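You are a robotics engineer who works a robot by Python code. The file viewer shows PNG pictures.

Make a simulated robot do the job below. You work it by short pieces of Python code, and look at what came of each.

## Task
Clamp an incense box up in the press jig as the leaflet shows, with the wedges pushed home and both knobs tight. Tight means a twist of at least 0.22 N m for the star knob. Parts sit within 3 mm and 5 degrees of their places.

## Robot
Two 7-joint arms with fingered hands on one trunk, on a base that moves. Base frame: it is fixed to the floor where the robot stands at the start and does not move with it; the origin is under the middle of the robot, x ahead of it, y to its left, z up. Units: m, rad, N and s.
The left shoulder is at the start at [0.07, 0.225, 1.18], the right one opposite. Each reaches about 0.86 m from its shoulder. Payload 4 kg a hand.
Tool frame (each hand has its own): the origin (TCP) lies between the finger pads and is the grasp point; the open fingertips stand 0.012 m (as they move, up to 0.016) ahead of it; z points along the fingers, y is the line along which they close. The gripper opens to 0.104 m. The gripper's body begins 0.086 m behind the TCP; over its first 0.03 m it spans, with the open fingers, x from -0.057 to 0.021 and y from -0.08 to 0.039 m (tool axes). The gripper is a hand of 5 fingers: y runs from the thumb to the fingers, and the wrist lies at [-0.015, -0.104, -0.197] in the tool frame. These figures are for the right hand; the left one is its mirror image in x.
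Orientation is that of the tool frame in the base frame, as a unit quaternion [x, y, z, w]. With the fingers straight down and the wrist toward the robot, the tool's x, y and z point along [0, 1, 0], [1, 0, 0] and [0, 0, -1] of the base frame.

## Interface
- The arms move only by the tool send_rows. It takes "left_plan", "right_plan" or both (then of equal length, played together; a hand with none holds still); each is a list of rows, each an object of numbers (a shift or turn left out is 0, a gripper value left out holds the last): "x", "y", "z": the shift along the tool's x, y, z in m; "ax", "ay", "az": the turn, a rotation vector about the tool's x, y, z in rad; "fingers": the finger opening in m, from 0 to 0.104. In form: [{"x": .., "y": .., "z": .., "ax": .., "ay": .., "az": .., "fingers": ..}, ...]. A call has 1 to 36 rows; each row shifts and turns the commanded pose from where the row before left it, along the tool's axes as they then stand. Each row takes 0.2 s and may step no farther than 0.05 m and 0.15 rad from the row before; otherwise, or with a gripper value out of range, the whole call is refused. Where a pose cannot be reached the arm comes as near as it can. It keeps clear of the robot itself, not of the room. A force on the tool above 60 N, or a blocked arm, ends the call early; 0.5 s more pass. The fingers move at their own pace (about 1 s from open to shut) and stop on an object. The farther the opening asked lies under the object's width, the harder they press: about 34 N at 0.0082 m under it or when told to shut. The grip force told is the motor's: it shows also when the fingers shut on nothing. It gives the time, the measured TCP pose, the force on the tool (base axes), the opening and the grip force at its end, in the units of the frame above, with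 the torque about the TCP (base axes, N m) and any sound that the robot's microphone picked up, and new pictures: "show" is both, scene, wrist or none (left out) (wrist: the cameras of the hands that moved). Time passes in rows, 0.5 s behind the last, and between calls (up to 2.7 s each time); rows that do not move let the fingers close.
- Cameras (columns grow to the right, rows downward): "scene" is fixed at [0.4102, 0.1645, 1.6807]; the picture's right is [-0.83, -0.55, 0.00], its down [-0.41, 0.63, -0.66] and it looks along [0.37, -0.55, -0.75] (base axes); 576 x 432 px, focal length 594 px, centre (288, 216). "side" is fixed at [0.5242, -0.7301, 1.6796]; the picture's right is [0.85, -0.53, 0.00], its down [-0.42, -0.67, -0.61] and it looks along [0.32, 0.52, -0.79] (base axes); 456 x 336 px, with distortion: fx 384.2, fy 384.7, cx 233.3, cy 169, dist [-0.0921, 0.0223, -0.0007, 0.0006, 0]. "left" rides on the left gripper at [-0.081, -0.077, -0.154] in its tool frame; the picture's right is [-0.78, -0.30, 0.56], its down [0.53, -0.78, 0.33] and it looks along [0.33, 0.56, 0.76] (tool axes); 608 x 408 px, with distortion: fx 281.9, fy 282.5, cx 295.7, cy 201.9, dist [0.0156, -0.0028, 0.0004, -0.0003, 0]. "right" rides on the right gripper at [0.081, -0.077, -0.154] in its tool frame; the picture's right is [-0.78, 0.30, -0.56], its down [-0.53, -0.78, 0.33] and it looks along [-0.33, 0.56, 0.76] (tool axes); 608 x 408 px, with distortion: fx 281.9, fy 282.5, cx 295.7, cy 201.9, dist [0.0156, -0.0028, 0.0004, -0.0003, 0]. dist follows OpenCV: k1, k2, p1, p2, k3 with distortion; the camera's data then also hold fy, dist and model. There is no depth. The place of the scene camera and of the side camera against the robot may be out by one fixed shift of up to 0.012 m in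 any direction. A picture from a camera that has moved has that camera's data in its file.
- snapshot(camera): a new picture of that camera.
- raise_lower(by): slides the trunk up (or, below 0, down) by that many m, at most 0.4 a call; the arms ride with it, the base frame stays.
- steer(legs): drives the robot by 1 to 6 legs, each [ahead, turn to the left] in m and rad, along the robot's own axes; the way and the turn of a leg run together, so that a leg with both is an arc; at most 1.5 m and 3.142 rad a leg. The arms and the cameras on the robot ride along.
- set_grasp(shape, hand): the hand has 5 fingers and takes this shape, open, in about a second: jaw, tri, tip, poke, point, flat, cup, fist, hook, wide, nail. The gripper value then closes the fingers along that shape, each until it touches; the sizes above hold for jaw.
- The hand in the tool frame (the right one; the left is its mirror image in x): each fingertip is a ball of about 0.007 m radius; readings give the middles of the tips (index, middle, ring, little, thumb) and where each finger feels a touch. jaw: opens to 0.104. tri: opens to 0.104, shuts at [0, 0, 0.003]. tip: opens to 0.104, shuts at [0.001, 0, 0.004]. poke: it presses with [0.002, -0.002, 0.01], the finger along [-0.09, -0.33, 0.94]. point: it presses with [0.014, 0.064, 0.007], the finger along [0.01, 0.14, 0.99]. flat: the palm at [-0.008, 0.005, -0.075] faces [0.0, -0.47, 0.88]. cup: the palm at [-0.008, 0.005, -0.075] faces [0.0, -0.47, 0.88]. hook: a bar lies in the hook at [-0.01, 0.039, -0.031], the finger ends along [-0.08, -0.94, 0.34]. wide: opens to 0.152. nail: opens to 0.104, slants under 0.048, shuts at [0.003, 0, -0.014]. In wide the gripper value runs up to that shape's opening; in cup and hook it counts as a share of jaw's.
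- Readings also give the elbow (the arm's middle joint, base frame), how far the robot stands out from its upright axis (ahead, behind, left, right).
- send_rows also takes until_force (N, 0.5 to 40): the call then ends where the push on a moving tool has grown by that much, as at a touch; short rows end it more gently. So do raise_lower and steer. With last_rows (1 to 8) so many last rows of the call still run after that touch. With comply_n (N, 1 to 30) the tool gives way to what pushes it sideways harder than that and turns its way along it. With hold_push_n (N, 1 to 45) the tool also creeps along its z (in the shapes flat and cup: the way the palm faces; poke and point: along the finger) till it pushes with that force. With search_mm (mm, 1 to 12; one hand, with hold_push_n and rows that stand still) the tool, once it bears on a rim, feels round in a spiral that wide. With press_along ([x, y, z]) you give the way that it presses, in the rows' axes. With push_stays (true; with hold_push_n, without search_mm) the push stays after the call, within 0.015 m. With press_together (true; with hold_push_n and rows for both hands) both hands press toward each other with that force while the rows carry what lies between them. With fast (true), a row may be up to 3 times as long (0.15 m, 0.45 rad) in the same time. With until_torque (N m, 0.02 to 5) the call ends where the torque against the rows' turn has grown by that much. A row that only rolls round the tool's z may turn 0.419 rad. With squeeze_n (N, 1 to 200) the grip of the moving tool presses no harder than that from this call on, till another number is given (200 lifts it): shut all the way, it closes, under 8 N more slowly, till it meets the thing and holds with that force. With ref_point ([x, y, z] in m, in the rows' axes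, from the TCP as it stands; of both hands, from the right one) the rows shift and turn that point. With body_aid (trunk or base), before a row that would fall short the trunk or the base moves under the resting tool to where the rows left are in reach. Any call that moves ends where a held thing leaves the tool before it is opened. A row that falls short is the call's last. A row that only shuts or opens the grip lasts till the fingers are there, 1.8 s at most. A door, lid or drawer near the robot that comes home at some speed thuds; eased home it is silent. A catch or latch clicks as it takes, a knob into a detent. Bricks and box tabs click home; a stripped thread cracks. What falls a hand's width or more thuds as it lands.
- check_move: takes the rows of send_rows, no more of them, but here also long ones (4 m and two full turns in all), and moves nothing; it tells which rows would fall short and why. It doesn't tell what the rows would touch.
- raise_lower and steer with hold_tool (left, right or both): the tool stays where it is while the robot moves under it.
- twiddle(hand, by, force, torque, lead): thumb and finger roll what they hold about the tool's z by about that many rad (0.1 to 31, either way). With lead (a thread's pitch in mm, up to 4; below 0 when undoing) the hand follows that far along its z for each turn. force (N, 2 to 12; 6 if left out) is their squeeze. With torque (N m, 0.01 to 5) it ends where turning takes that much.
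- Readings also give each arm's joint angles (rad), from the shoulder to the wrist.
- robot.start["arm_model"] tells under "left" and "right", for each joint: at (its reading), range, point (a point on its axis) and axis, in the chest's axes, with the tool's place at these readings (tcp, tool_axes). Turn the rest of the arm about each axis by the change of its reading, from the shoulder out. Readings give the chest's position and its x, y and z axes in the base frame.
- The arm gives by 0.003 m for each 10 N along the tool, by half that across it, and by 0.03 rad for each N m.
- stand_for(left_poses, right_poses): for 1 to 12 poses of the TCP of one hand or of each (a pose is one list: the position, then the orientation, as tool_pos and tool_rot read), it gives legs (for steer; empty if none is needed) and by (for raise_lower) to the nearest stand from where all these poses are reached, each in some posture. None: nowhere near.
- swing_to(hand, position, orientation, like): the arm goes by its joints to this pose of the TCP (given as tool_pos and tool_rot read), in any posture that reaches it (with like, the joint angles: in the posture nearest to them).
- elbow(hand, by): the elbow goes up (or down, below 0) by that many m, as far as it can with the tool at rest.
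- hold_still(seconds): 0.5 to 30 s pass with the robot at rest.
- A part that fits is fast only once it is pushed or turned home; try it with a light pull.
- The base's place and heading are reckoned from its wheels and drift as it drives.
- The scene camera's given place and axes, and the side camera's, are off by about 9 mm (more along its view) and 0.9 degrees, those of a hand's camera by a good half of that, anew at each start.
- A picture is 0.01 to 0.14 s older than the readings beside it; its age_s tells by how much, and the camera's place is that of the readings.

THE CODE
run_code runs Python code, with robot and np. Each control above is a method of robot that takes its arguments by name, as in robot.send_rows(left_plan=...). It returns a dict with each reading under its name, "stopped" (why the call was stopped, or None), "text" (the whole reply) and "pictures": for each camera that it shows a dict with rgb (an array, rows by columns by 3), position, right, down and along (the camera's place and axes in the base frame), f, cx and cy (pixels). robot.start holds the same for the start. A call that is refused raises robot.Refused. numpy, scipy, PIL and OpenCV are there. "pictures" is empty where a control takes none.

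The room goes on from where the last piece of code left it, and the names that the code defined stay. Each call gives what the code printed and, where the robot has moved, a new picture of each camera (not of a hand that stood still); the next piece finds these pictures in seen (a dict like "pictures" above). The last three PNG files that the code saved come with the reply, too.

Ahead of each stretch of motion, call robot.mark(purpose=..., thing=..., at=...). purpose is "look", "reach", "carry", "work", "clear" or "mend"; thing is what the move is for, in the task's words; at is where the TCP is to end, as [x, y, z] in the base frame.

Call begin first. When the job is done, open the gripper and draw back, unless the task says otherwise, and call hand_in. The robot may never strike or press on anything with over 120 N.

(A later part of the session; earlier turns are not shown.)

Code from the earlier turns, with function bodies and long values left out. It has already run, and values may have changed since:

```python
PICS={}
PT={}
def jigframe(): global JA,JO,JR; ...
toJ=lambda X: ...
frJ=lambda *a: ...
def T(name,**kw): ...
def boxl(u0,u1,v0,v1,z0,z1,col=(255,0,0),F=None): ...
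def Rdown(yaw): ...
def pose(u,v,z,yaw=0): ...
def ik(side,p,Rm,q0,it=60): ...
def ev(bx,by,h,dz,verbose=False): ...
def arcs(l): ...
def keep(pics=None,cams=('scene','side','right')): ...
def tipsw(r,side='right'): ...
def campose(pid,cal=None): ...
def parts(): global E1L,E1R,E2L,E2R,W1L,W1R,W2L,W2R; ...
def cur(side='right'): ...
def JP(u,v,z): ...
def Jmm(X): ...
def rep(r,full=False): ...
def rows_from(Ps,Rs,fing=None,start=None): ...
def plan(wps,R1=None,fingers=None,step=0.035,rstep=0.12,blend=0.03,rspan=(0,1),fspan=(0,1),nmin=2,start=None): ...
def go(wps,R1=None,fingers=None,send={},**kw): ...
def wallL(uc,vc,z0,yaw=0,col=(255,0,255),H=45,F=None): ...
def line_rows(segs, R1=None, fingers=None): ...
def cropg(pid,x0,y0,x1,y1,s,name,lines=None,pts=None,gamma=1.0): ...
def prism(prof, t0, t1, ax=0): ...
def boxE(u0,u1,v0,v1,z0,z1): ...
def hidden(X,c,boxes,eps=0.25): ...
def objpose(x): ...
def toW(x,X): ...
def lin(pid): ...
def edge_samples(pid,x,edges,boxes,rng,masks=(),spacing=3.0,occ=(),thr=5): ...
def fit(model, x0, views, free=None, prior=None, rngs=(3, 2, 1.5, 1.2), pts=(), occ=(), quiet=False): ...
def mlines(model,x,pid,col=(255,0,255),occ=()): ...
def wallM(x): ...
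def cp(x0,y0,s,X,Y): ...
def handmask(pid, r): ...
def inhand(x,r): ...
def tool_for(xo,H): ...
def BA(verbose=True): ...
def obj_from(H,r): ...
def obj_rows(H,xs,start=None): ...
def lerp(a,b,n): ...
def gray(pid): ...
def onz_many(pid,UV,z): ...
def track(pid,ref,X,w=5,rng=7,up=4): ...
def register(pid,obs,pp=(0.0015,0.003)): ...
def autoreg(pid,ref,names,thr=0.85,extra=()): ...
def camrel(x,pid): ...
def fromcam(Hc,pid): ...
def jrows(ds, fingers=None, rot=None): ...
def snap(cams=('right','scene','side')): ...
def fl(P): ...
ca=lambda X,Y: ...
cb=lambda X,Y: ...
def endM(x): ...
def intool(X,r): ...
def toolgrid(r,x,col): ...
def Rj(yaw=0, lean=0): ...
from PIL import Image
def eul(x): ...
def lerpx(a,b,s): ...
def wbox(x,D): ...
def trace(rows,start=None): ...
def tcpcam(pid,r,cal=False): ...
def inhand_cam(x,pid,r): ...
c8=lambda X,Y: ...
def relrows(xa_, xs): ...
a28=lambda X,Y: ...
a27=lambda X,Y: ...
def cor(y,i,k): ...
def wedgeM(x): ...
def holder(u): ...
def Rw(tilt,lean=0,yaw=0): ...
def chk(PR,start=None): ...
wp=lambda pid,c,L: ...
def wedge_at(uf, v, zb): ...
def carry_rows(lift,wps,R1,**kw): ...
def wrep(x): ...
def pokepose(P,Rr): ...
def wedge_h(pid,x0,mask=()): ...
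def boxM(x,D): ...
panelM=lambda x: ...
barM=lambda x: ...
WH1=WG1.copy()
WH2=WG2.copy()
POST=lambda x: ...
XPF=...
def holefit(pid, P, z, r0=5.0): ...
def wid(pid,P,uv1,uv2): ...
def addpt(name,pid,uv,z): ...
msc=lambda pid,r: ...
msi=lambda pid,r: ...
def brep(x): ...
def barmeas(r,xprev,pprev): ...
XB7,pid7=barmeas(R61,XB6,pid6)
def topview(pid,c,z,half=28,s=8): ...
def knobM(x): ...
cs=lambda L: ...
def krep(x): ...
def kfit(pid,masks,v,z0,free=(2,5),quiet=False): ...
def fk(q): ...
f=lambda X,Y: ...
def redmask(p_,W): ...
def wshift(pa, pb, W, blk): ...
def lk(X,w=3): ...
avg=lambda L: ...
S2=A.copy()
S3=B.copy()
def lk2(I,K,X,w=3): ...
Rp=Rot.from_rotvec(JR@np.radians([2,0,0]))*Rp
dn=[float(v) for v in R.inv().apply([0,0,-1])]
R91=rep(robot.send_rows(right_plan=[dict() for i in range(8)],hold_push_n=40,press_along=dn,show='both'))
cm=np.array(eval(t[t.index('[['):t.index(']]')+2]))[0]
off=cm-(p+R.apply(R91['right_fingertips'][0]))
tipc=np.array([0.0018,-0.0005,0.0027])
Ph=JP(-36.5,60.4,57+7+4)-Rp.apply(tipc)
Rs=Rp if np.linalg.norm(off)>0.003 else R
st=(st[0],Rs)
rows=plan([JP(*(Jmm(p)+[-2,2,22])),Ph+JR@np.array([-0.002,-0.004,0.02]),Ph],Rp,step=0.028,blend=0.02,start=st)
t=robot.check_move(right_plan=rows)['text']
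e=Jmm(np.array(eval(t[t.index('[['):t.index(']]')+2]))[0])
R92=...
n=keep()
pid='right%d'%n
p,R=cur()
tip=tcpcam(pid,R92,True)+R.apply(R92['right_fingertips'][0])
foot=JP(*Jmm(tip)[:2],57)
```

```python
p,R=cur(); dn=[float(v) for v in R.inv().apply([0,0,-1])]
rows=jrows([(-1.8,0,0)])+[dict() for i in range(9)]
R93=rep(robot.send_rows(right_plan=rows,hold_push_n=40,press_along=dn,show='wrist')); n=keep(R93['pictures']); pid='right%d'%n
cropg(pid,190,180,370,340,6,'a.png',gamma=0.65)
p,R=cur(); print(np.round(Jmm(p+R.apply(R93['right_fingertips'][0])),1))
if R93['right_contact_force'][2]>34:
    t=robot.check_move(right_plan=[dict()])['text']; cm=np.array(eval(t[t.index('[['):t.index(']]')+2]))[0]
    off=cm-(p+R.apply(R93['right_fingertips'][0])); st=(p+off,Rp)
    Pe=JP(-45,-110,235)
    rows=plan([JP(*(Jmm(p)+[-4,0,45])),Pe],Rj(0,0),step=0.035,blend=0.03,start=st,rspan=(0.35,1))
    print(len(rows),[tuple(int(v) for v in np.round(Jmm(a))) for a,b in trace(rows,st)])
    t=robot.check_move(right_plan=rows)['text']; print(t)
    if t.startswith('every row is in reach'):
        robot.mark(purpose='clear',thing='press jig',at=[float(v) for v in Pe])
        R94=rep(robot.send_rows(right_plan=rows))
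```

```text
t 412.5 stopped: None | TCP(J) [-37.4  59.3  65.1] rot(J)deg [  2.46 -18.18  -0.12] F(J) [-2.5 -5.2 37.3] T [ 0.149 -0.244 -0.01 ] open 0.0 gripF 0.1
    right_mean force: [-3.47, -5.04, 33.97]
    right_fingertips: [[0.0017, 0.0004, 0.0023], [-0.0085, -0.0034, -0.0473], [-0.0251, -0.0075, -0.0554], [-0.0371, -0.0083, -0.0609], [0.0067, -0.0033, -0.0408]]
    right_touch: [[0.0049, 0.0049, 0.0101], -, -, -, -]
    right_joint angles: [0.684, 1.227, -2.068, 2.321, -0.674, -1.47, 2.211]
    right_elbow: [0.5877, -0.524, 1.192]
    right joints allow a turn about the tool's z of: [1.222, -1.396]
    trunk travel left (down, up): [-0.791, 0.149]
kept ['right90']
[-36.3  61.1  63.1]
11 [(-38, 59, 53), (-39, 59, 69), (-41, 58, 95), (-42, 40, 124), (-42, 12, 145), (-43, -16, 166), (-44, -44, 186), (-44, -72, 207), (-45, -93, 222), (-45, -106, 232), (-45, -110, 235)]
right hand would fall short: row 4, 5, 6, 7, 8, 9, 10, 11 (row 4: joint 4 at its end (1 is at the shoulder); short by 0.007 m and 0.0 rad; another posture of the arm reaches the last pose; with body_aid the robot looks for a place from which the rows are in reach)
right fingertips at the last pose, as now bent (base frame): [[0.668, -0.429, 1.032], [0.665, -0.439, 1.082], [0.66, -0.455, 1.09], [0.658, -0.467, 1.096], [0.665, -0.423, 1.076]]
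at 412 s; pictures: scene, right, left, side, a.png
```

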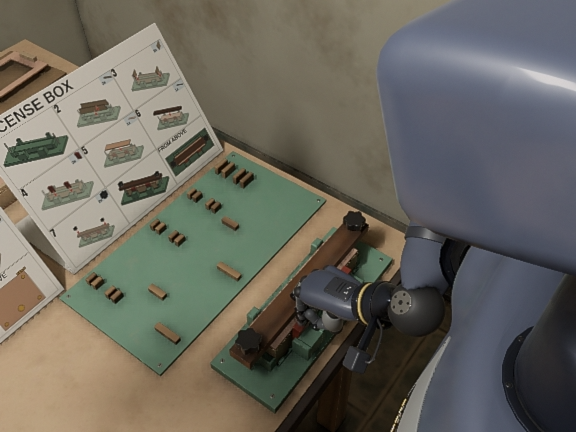

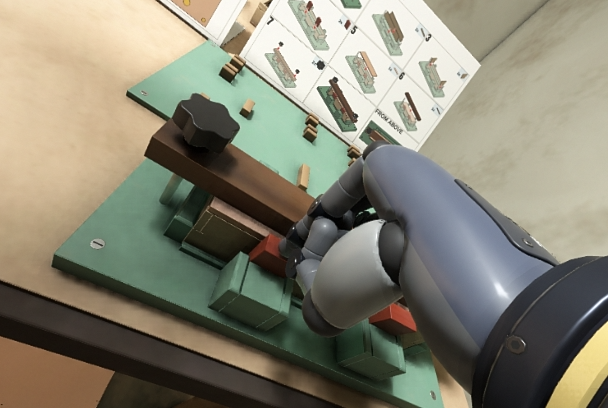

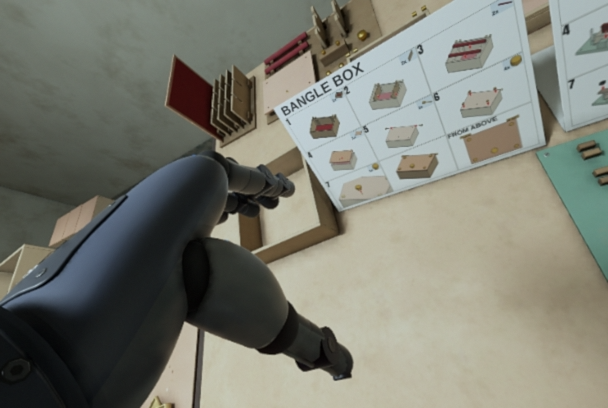

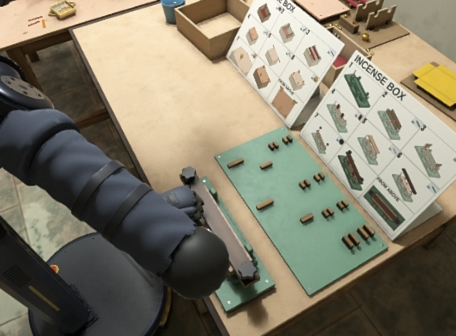

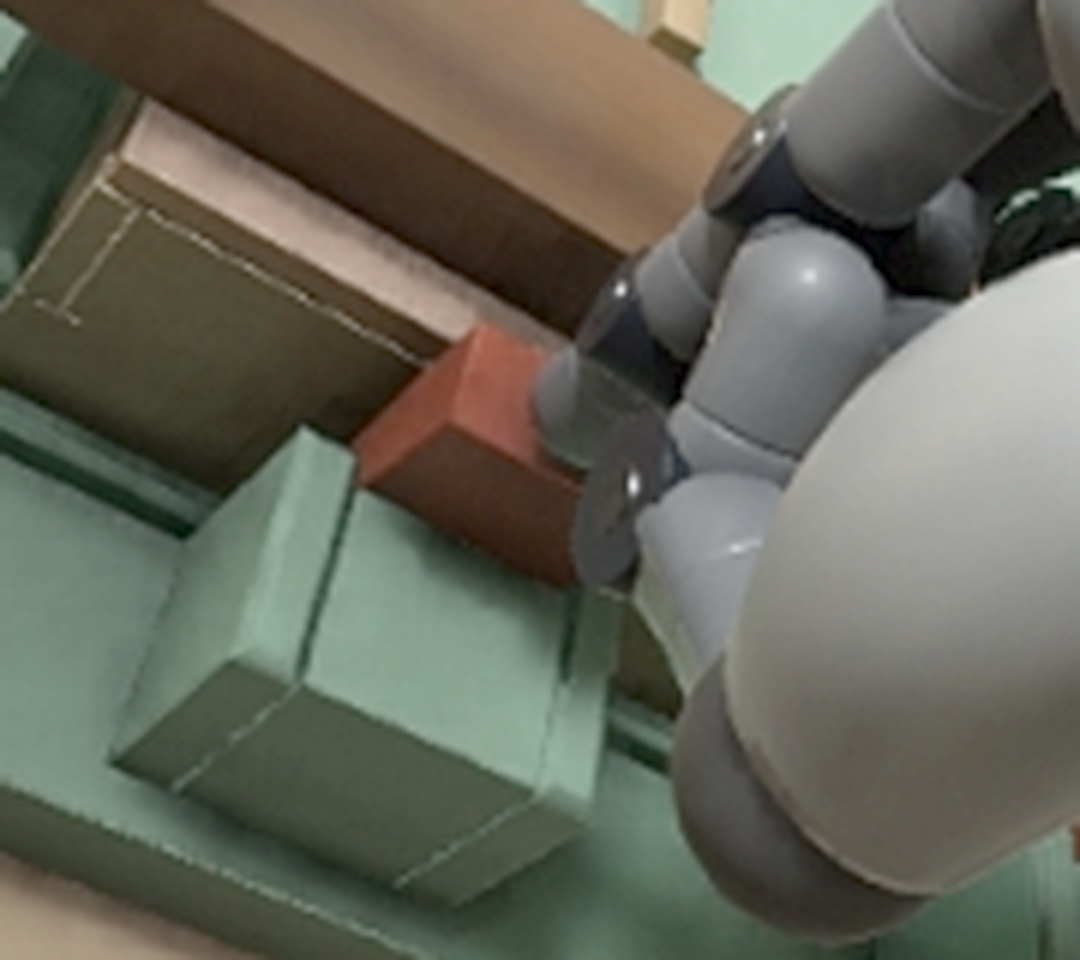

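```python
p,R=cur()
for Pe,R1 in [(JP(50,-40,190),Rj(0,0)),(JP(80,-40,180),Rj(0,0)),(JP(100,0,170),Rp)]:
    rows=plan([JP(*(Jmm(p)+[-2,0,36])),Pe],R1,step=0.035,blend=0.02,start=st,rspan=(0.3,1))
    t=robot.check_move(right_plan=rows)['text']; print(len(rows),[tuple(int(v) for v in np.round(Jmm(a))) for a,b in trace(rows,st)],t[:160])
    if t.startswith('every row is in reach'):
        tr=np.array([Jmm(a) for a,b in trace(rows,st)])
        assert all(z>100 for u,v,z in tr if u>-30)
        robot.mark(purpose='clear',thing='press jig',at=[float(v) for v in Pe])
        R94=rep(robot.send_rows(right_plan=rows)); break
```

```text
9 [(-38, 59, 54), (-39, 59, 72), (-35, 55, 102), (-18, 36, 122), (1, 15, 141), (19, -6, 159), (36, -25, 176), (47, -36, 187), (50, -40, 190)] every row is in reach
right fingertips at the last pose, as now bent (base frame): [[0.766, -0.362, 0.987], [0.762, -0.373, 1.037], [0.758, -0.388, 1.045], [0.7
t 414.7 stopped: None | TCP(J) [ 50.6 -37.5 190.9] rot(J)deg [-0.24 -0.09  0.32] F(J) [ 0.3  1.3 -0.3] T [ 0.009  0.02  -0.01 ] open 0.0 gripF 0.0
    right_fingertips: [[0.0031, -0.0014, 0.0026], [-0.0085, -0.0034, -0.0473], [-0.0251, -0.0075, -0.0554], [-0.0371, -0.0083, -0.0609], [0.0061, -0.0023, -0.0418]]
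    right_joint angles: [1.042, 1.808, -1.585, 2.388, 0.545, -0.833, 1.321]
    right_elbow: [0.4712, -0.5769, 1.325]
    right joints allow a turn about the tool's z of: [1.745, -0.524]
    trunk travel left (down, up): [-0.791, 0.149]
at 415 s; pictures: scene, right, left, side
```

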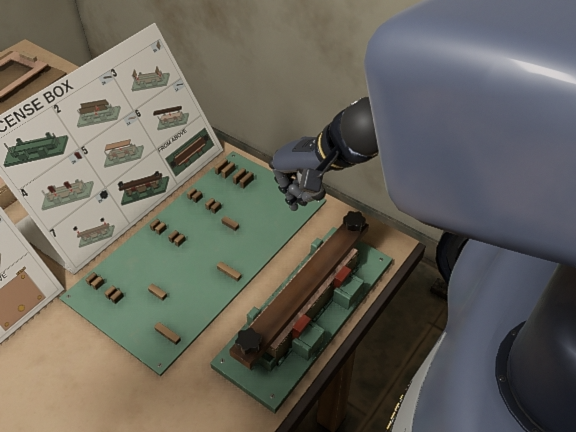

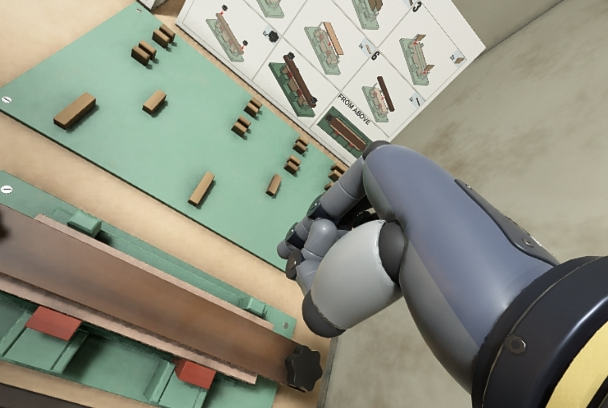

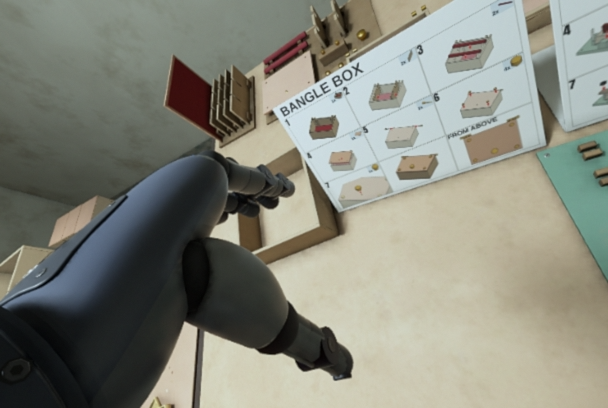

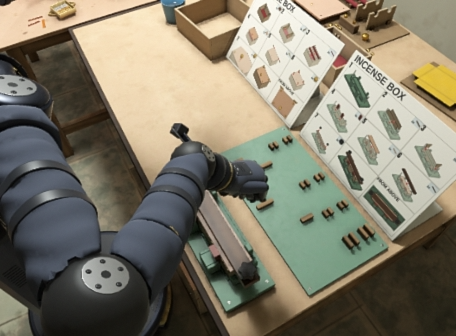

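```python
n=keep(); sc='scene%d'%n
fr=[robot.snapshot(camera='scene')['pictures']['scene']['rgb'].astype(float) for i in range(5)]
S5=np.mean(fr+[PICS[sc][1]['rgb'].astype(float)],0)
for W,nm0 in ((WH1,'left'),(WH2,'right')):
    for nm,I,K in [('before 2nd press->now',S3,S5),('after 1st press->now',S2,S5)]:
        print(nm0,nm,[np.round(lk2(I,K,toW(W,o)[0]),2).tolist() for o in [(-7.2,15,0),(-7.2,-15,0)]])
kfit(sc,[],148,92.5); kfit(sc,[],-148,92.5)
ims=[]
for I,K in ((S3,S5),(S2,S5)):
    ims.append(np.array(Image.fromarray(np.clip(128+(K-I)*8,0,255).astype(np.uint8)).crop((220,200,390,390)).resize((765,855),Image.BICUBIC)))
Image.fromarray(np.concatenate(ims,1)).save('a.png')
cropg('right%d'%n,0,170,340,408,4,'b.png',gamma=0.7)
```

```text
kept ['scene91', 'side91', 'right91']
left before 2nd press->now [[-0.03, 0.27], [-0.09, 0.45]]
left after 1st press->now [[0.13, -0.05], [0.03, 0.09]]
right before 2nd press->now [[-0.24, 0.56], [-0.23, 0.35]]
right after 1st press->now [[-0.05, 0.16], [-0.05, 0.09]]
scene91 score 43 [  0.   148.    92.8    0.     0.    24.84]
scene91 score 44 [   0.   -148.     91.4     0.      0.      1.24]
at 415 s; pictures: a.png, b.png
```

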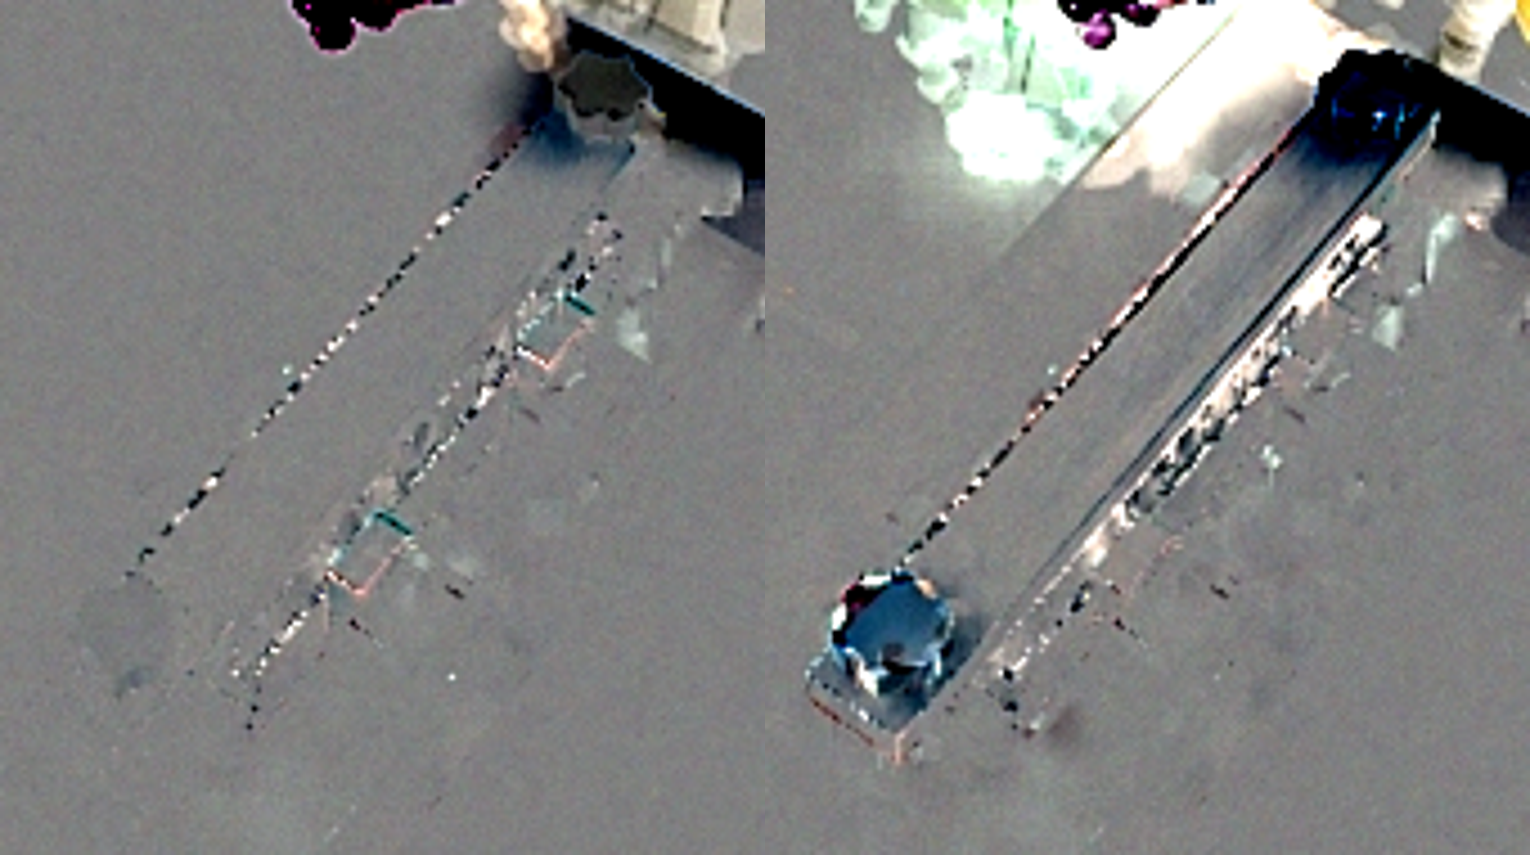

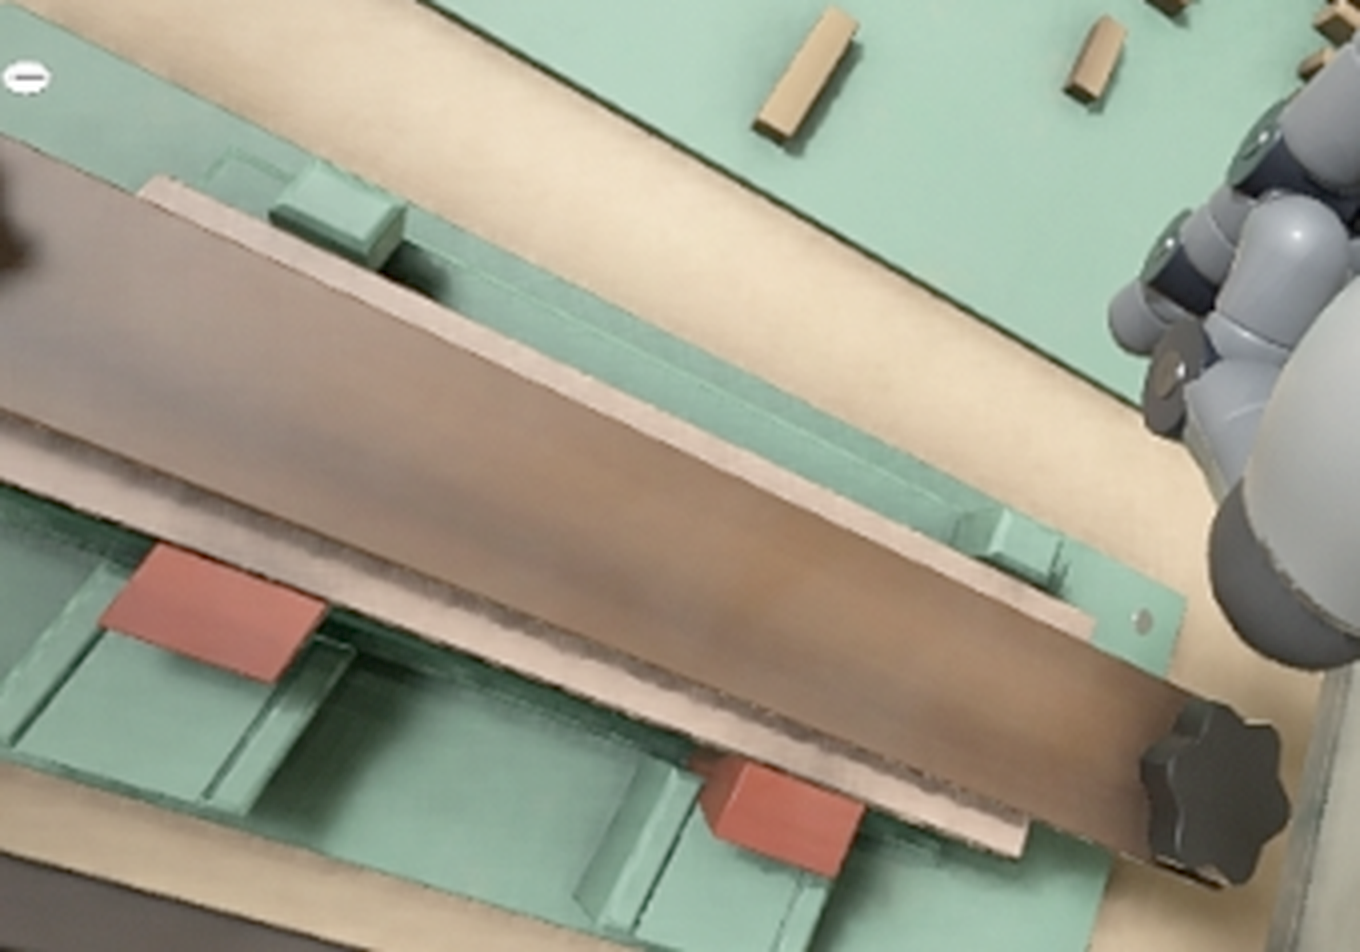

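```python
r=rep(robot.hold_still(seconds=12))
S6=np.mean([robot.snapshot(camera='scene')['pictures']['scene']['rgb'].astype(float) for i in range(6)],0)
for W,nm0 in ((WH1,'left'),(WH2,'right')):
    for nm,I,K in [('after 2nd press->12 s later',S5,S6),('after 1st press->now',S2,S6)]:
        print(nm0,nm,[np.round(lk2(I,K,toW(W,o)[0]),2).tolist() for o in [(-7.2,15,0),(-7.2,-15,0)]])
Image.fromarray(np.clip(128+(S6-S5)*8,0,255).astype(np.uint8)).crop((220,200,390,390)).resize((765,855),Image.BICUBIC).save('a.png')
```

```text
t 426.7 stopped: None | TCP(J) [ 50.8 -37.9 190.7] rot(J)deg [-0.4  -0.09  0.4 ] F(J) [0.7 0.9 0.5] T [-0.012  0.04   0.   ] open 0.0 gripF 0.1
    right_mean force: [0.0, -0.03, -0.05]
    right_fingertips: [[0.0031, -0.0014, 0.0026], [-0.0085, -0.0034, -0.0473], [-0.0251, -0.0075, -0.0554], [-0.0371, -0.0083, -0.0609], [0.0061, -0.0023, -0.0418]]
    right_joint angles: [1.042, 1.808, -1.585, 2.386, 0.545, -0.834, 1.319]
    right_elbow: [0.4732, -0.5735, 1.33]
    trunk travel left (down, up): [-0.791, 0.149]
left after 2nd press->12 s later [[-0.01, -0.0], [0.0, 0.0]]
left after 1st press->now [[0.12, -0.06], [0.03, 0.09]]
right after 2nd press->12 s later [[0.0, -0.03], [-0.01, -0.01]]
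right after 1st press->now [[-0.05, 0.14], [-0.06, 0.08]]
at 427 s; pictures: scene, side, a.png
```

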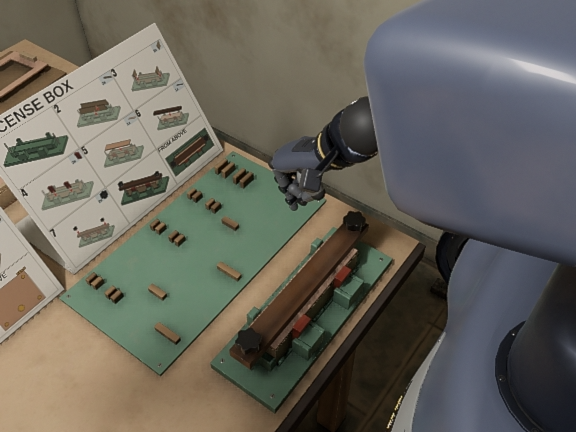

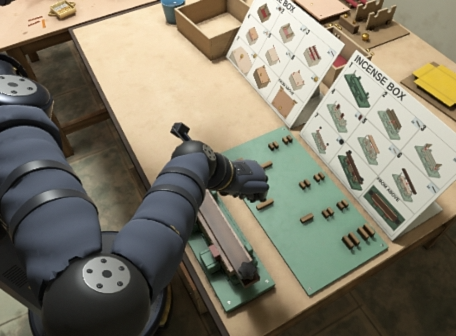

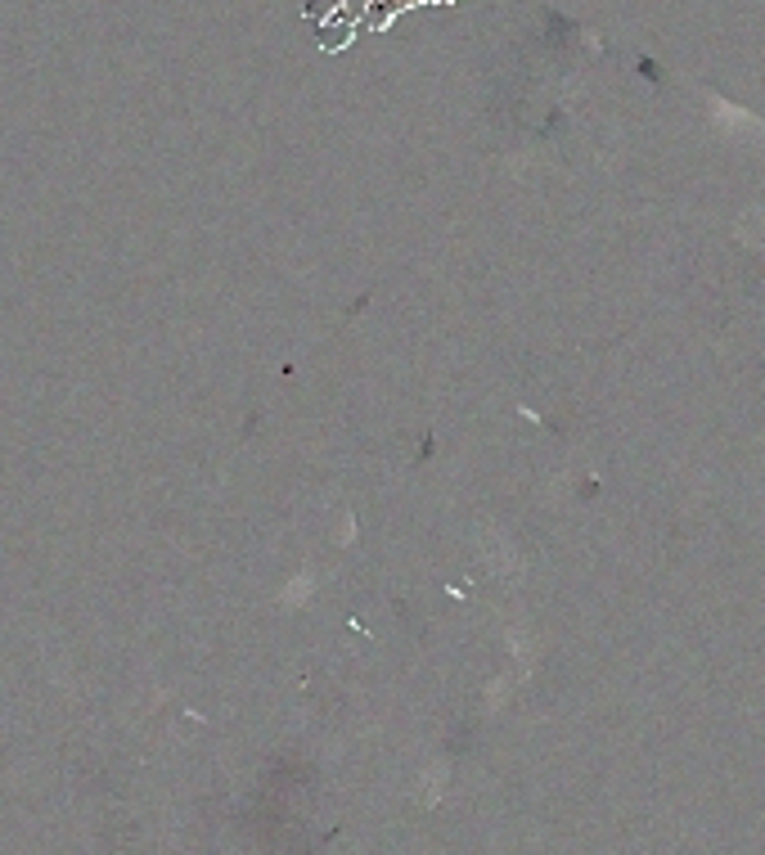

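```python
pid='right91'
register(pid,[(PT['J1'],np.array([26/4,170+77/4])),(PT['J3'],np.array([1142/4,170+622/4]))])
x=fit(panelM,XPF,{pid:[[(280,335),(335,335),(335,400),(280,400)]]},free=[0,1,5],rngs=(2,1.5,1.2),occ=[(-19.4,20.6,-170,170,51.3,69)])
x=fit(barM,XB7,{pid:[[(280,335),(335,335),(335,400),(280,400)]]},free=[0,5],rngs=(2,1.5,1.2))
robot.mark(purpose='clear',thing='press jig',at=[float(v) for v in cur()[0]])
R95=rep(robot.set_grasp(shape='jaw',hand='right'))
```

```text
reg right91 shift(J,mm) [-0.4  0.2 -0. ] rot mrad [ 0.7 -0.9 -2.1] res [0.1 0.1]
fit [ 1.11 -0.23 51.25 -0.15 -0.85  0.16] 
   sd [0.02 0.18 0.02] {'right91': 265} med res px 0.11
fit [ 1.19 -0.15 69.15  0.14  0.23 -0.03] 
   sd [0.03 0.02] {'right91': 222} med res px 0.16
t 427.6 stopped: None | TCP(J) [ 50.9 -37.8 190.6] rot(J)deg [-0.4  -0.09  0.4 ] F(J) [0.2 0.3 0.5] T [-0.03  -0.011  0.03 ] open 0.093 gripF 0.0
    right_fingertips: [[0.0044, 0.0507, 0.0047], [-0.0112, 0.052, 0.0042], [-0.0275, 0.0496, 0.0019], [-0.0457, 0.0479, -0.0135], [0.0002, -0.056, 0.0021]]
    right_joint angles: [1.042, 1.808, -1.585, 2.386, 0.545, -0.833, 1.319]
    right_elbow: [0.4732, -0.5735, 1.33]
    trunk travel left (down, up): [-0.791, 0.149]
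at 428 s; pictures: scene, right, side
```

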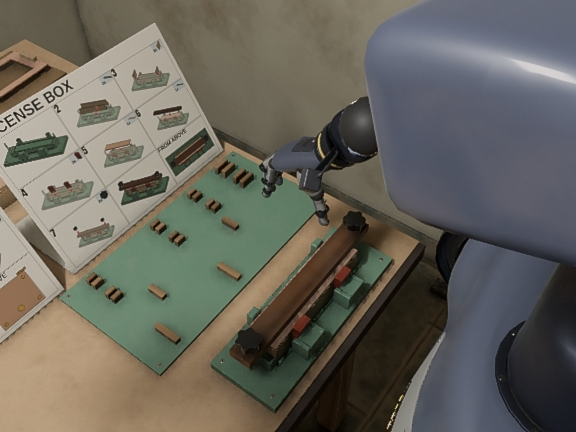

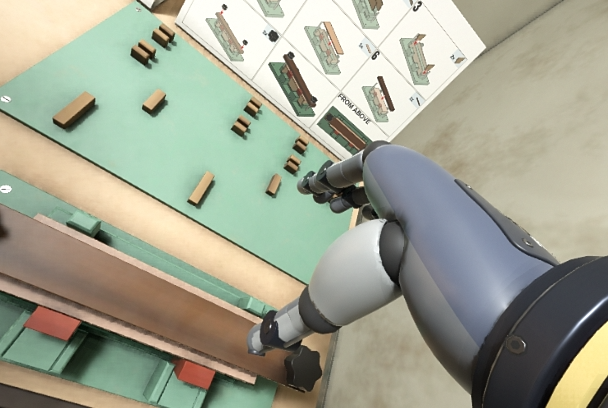

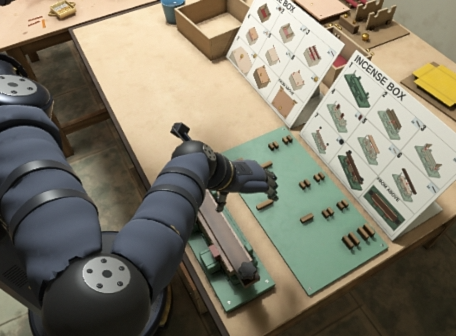

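Request:
hand_in()

```text
Handed in.
```

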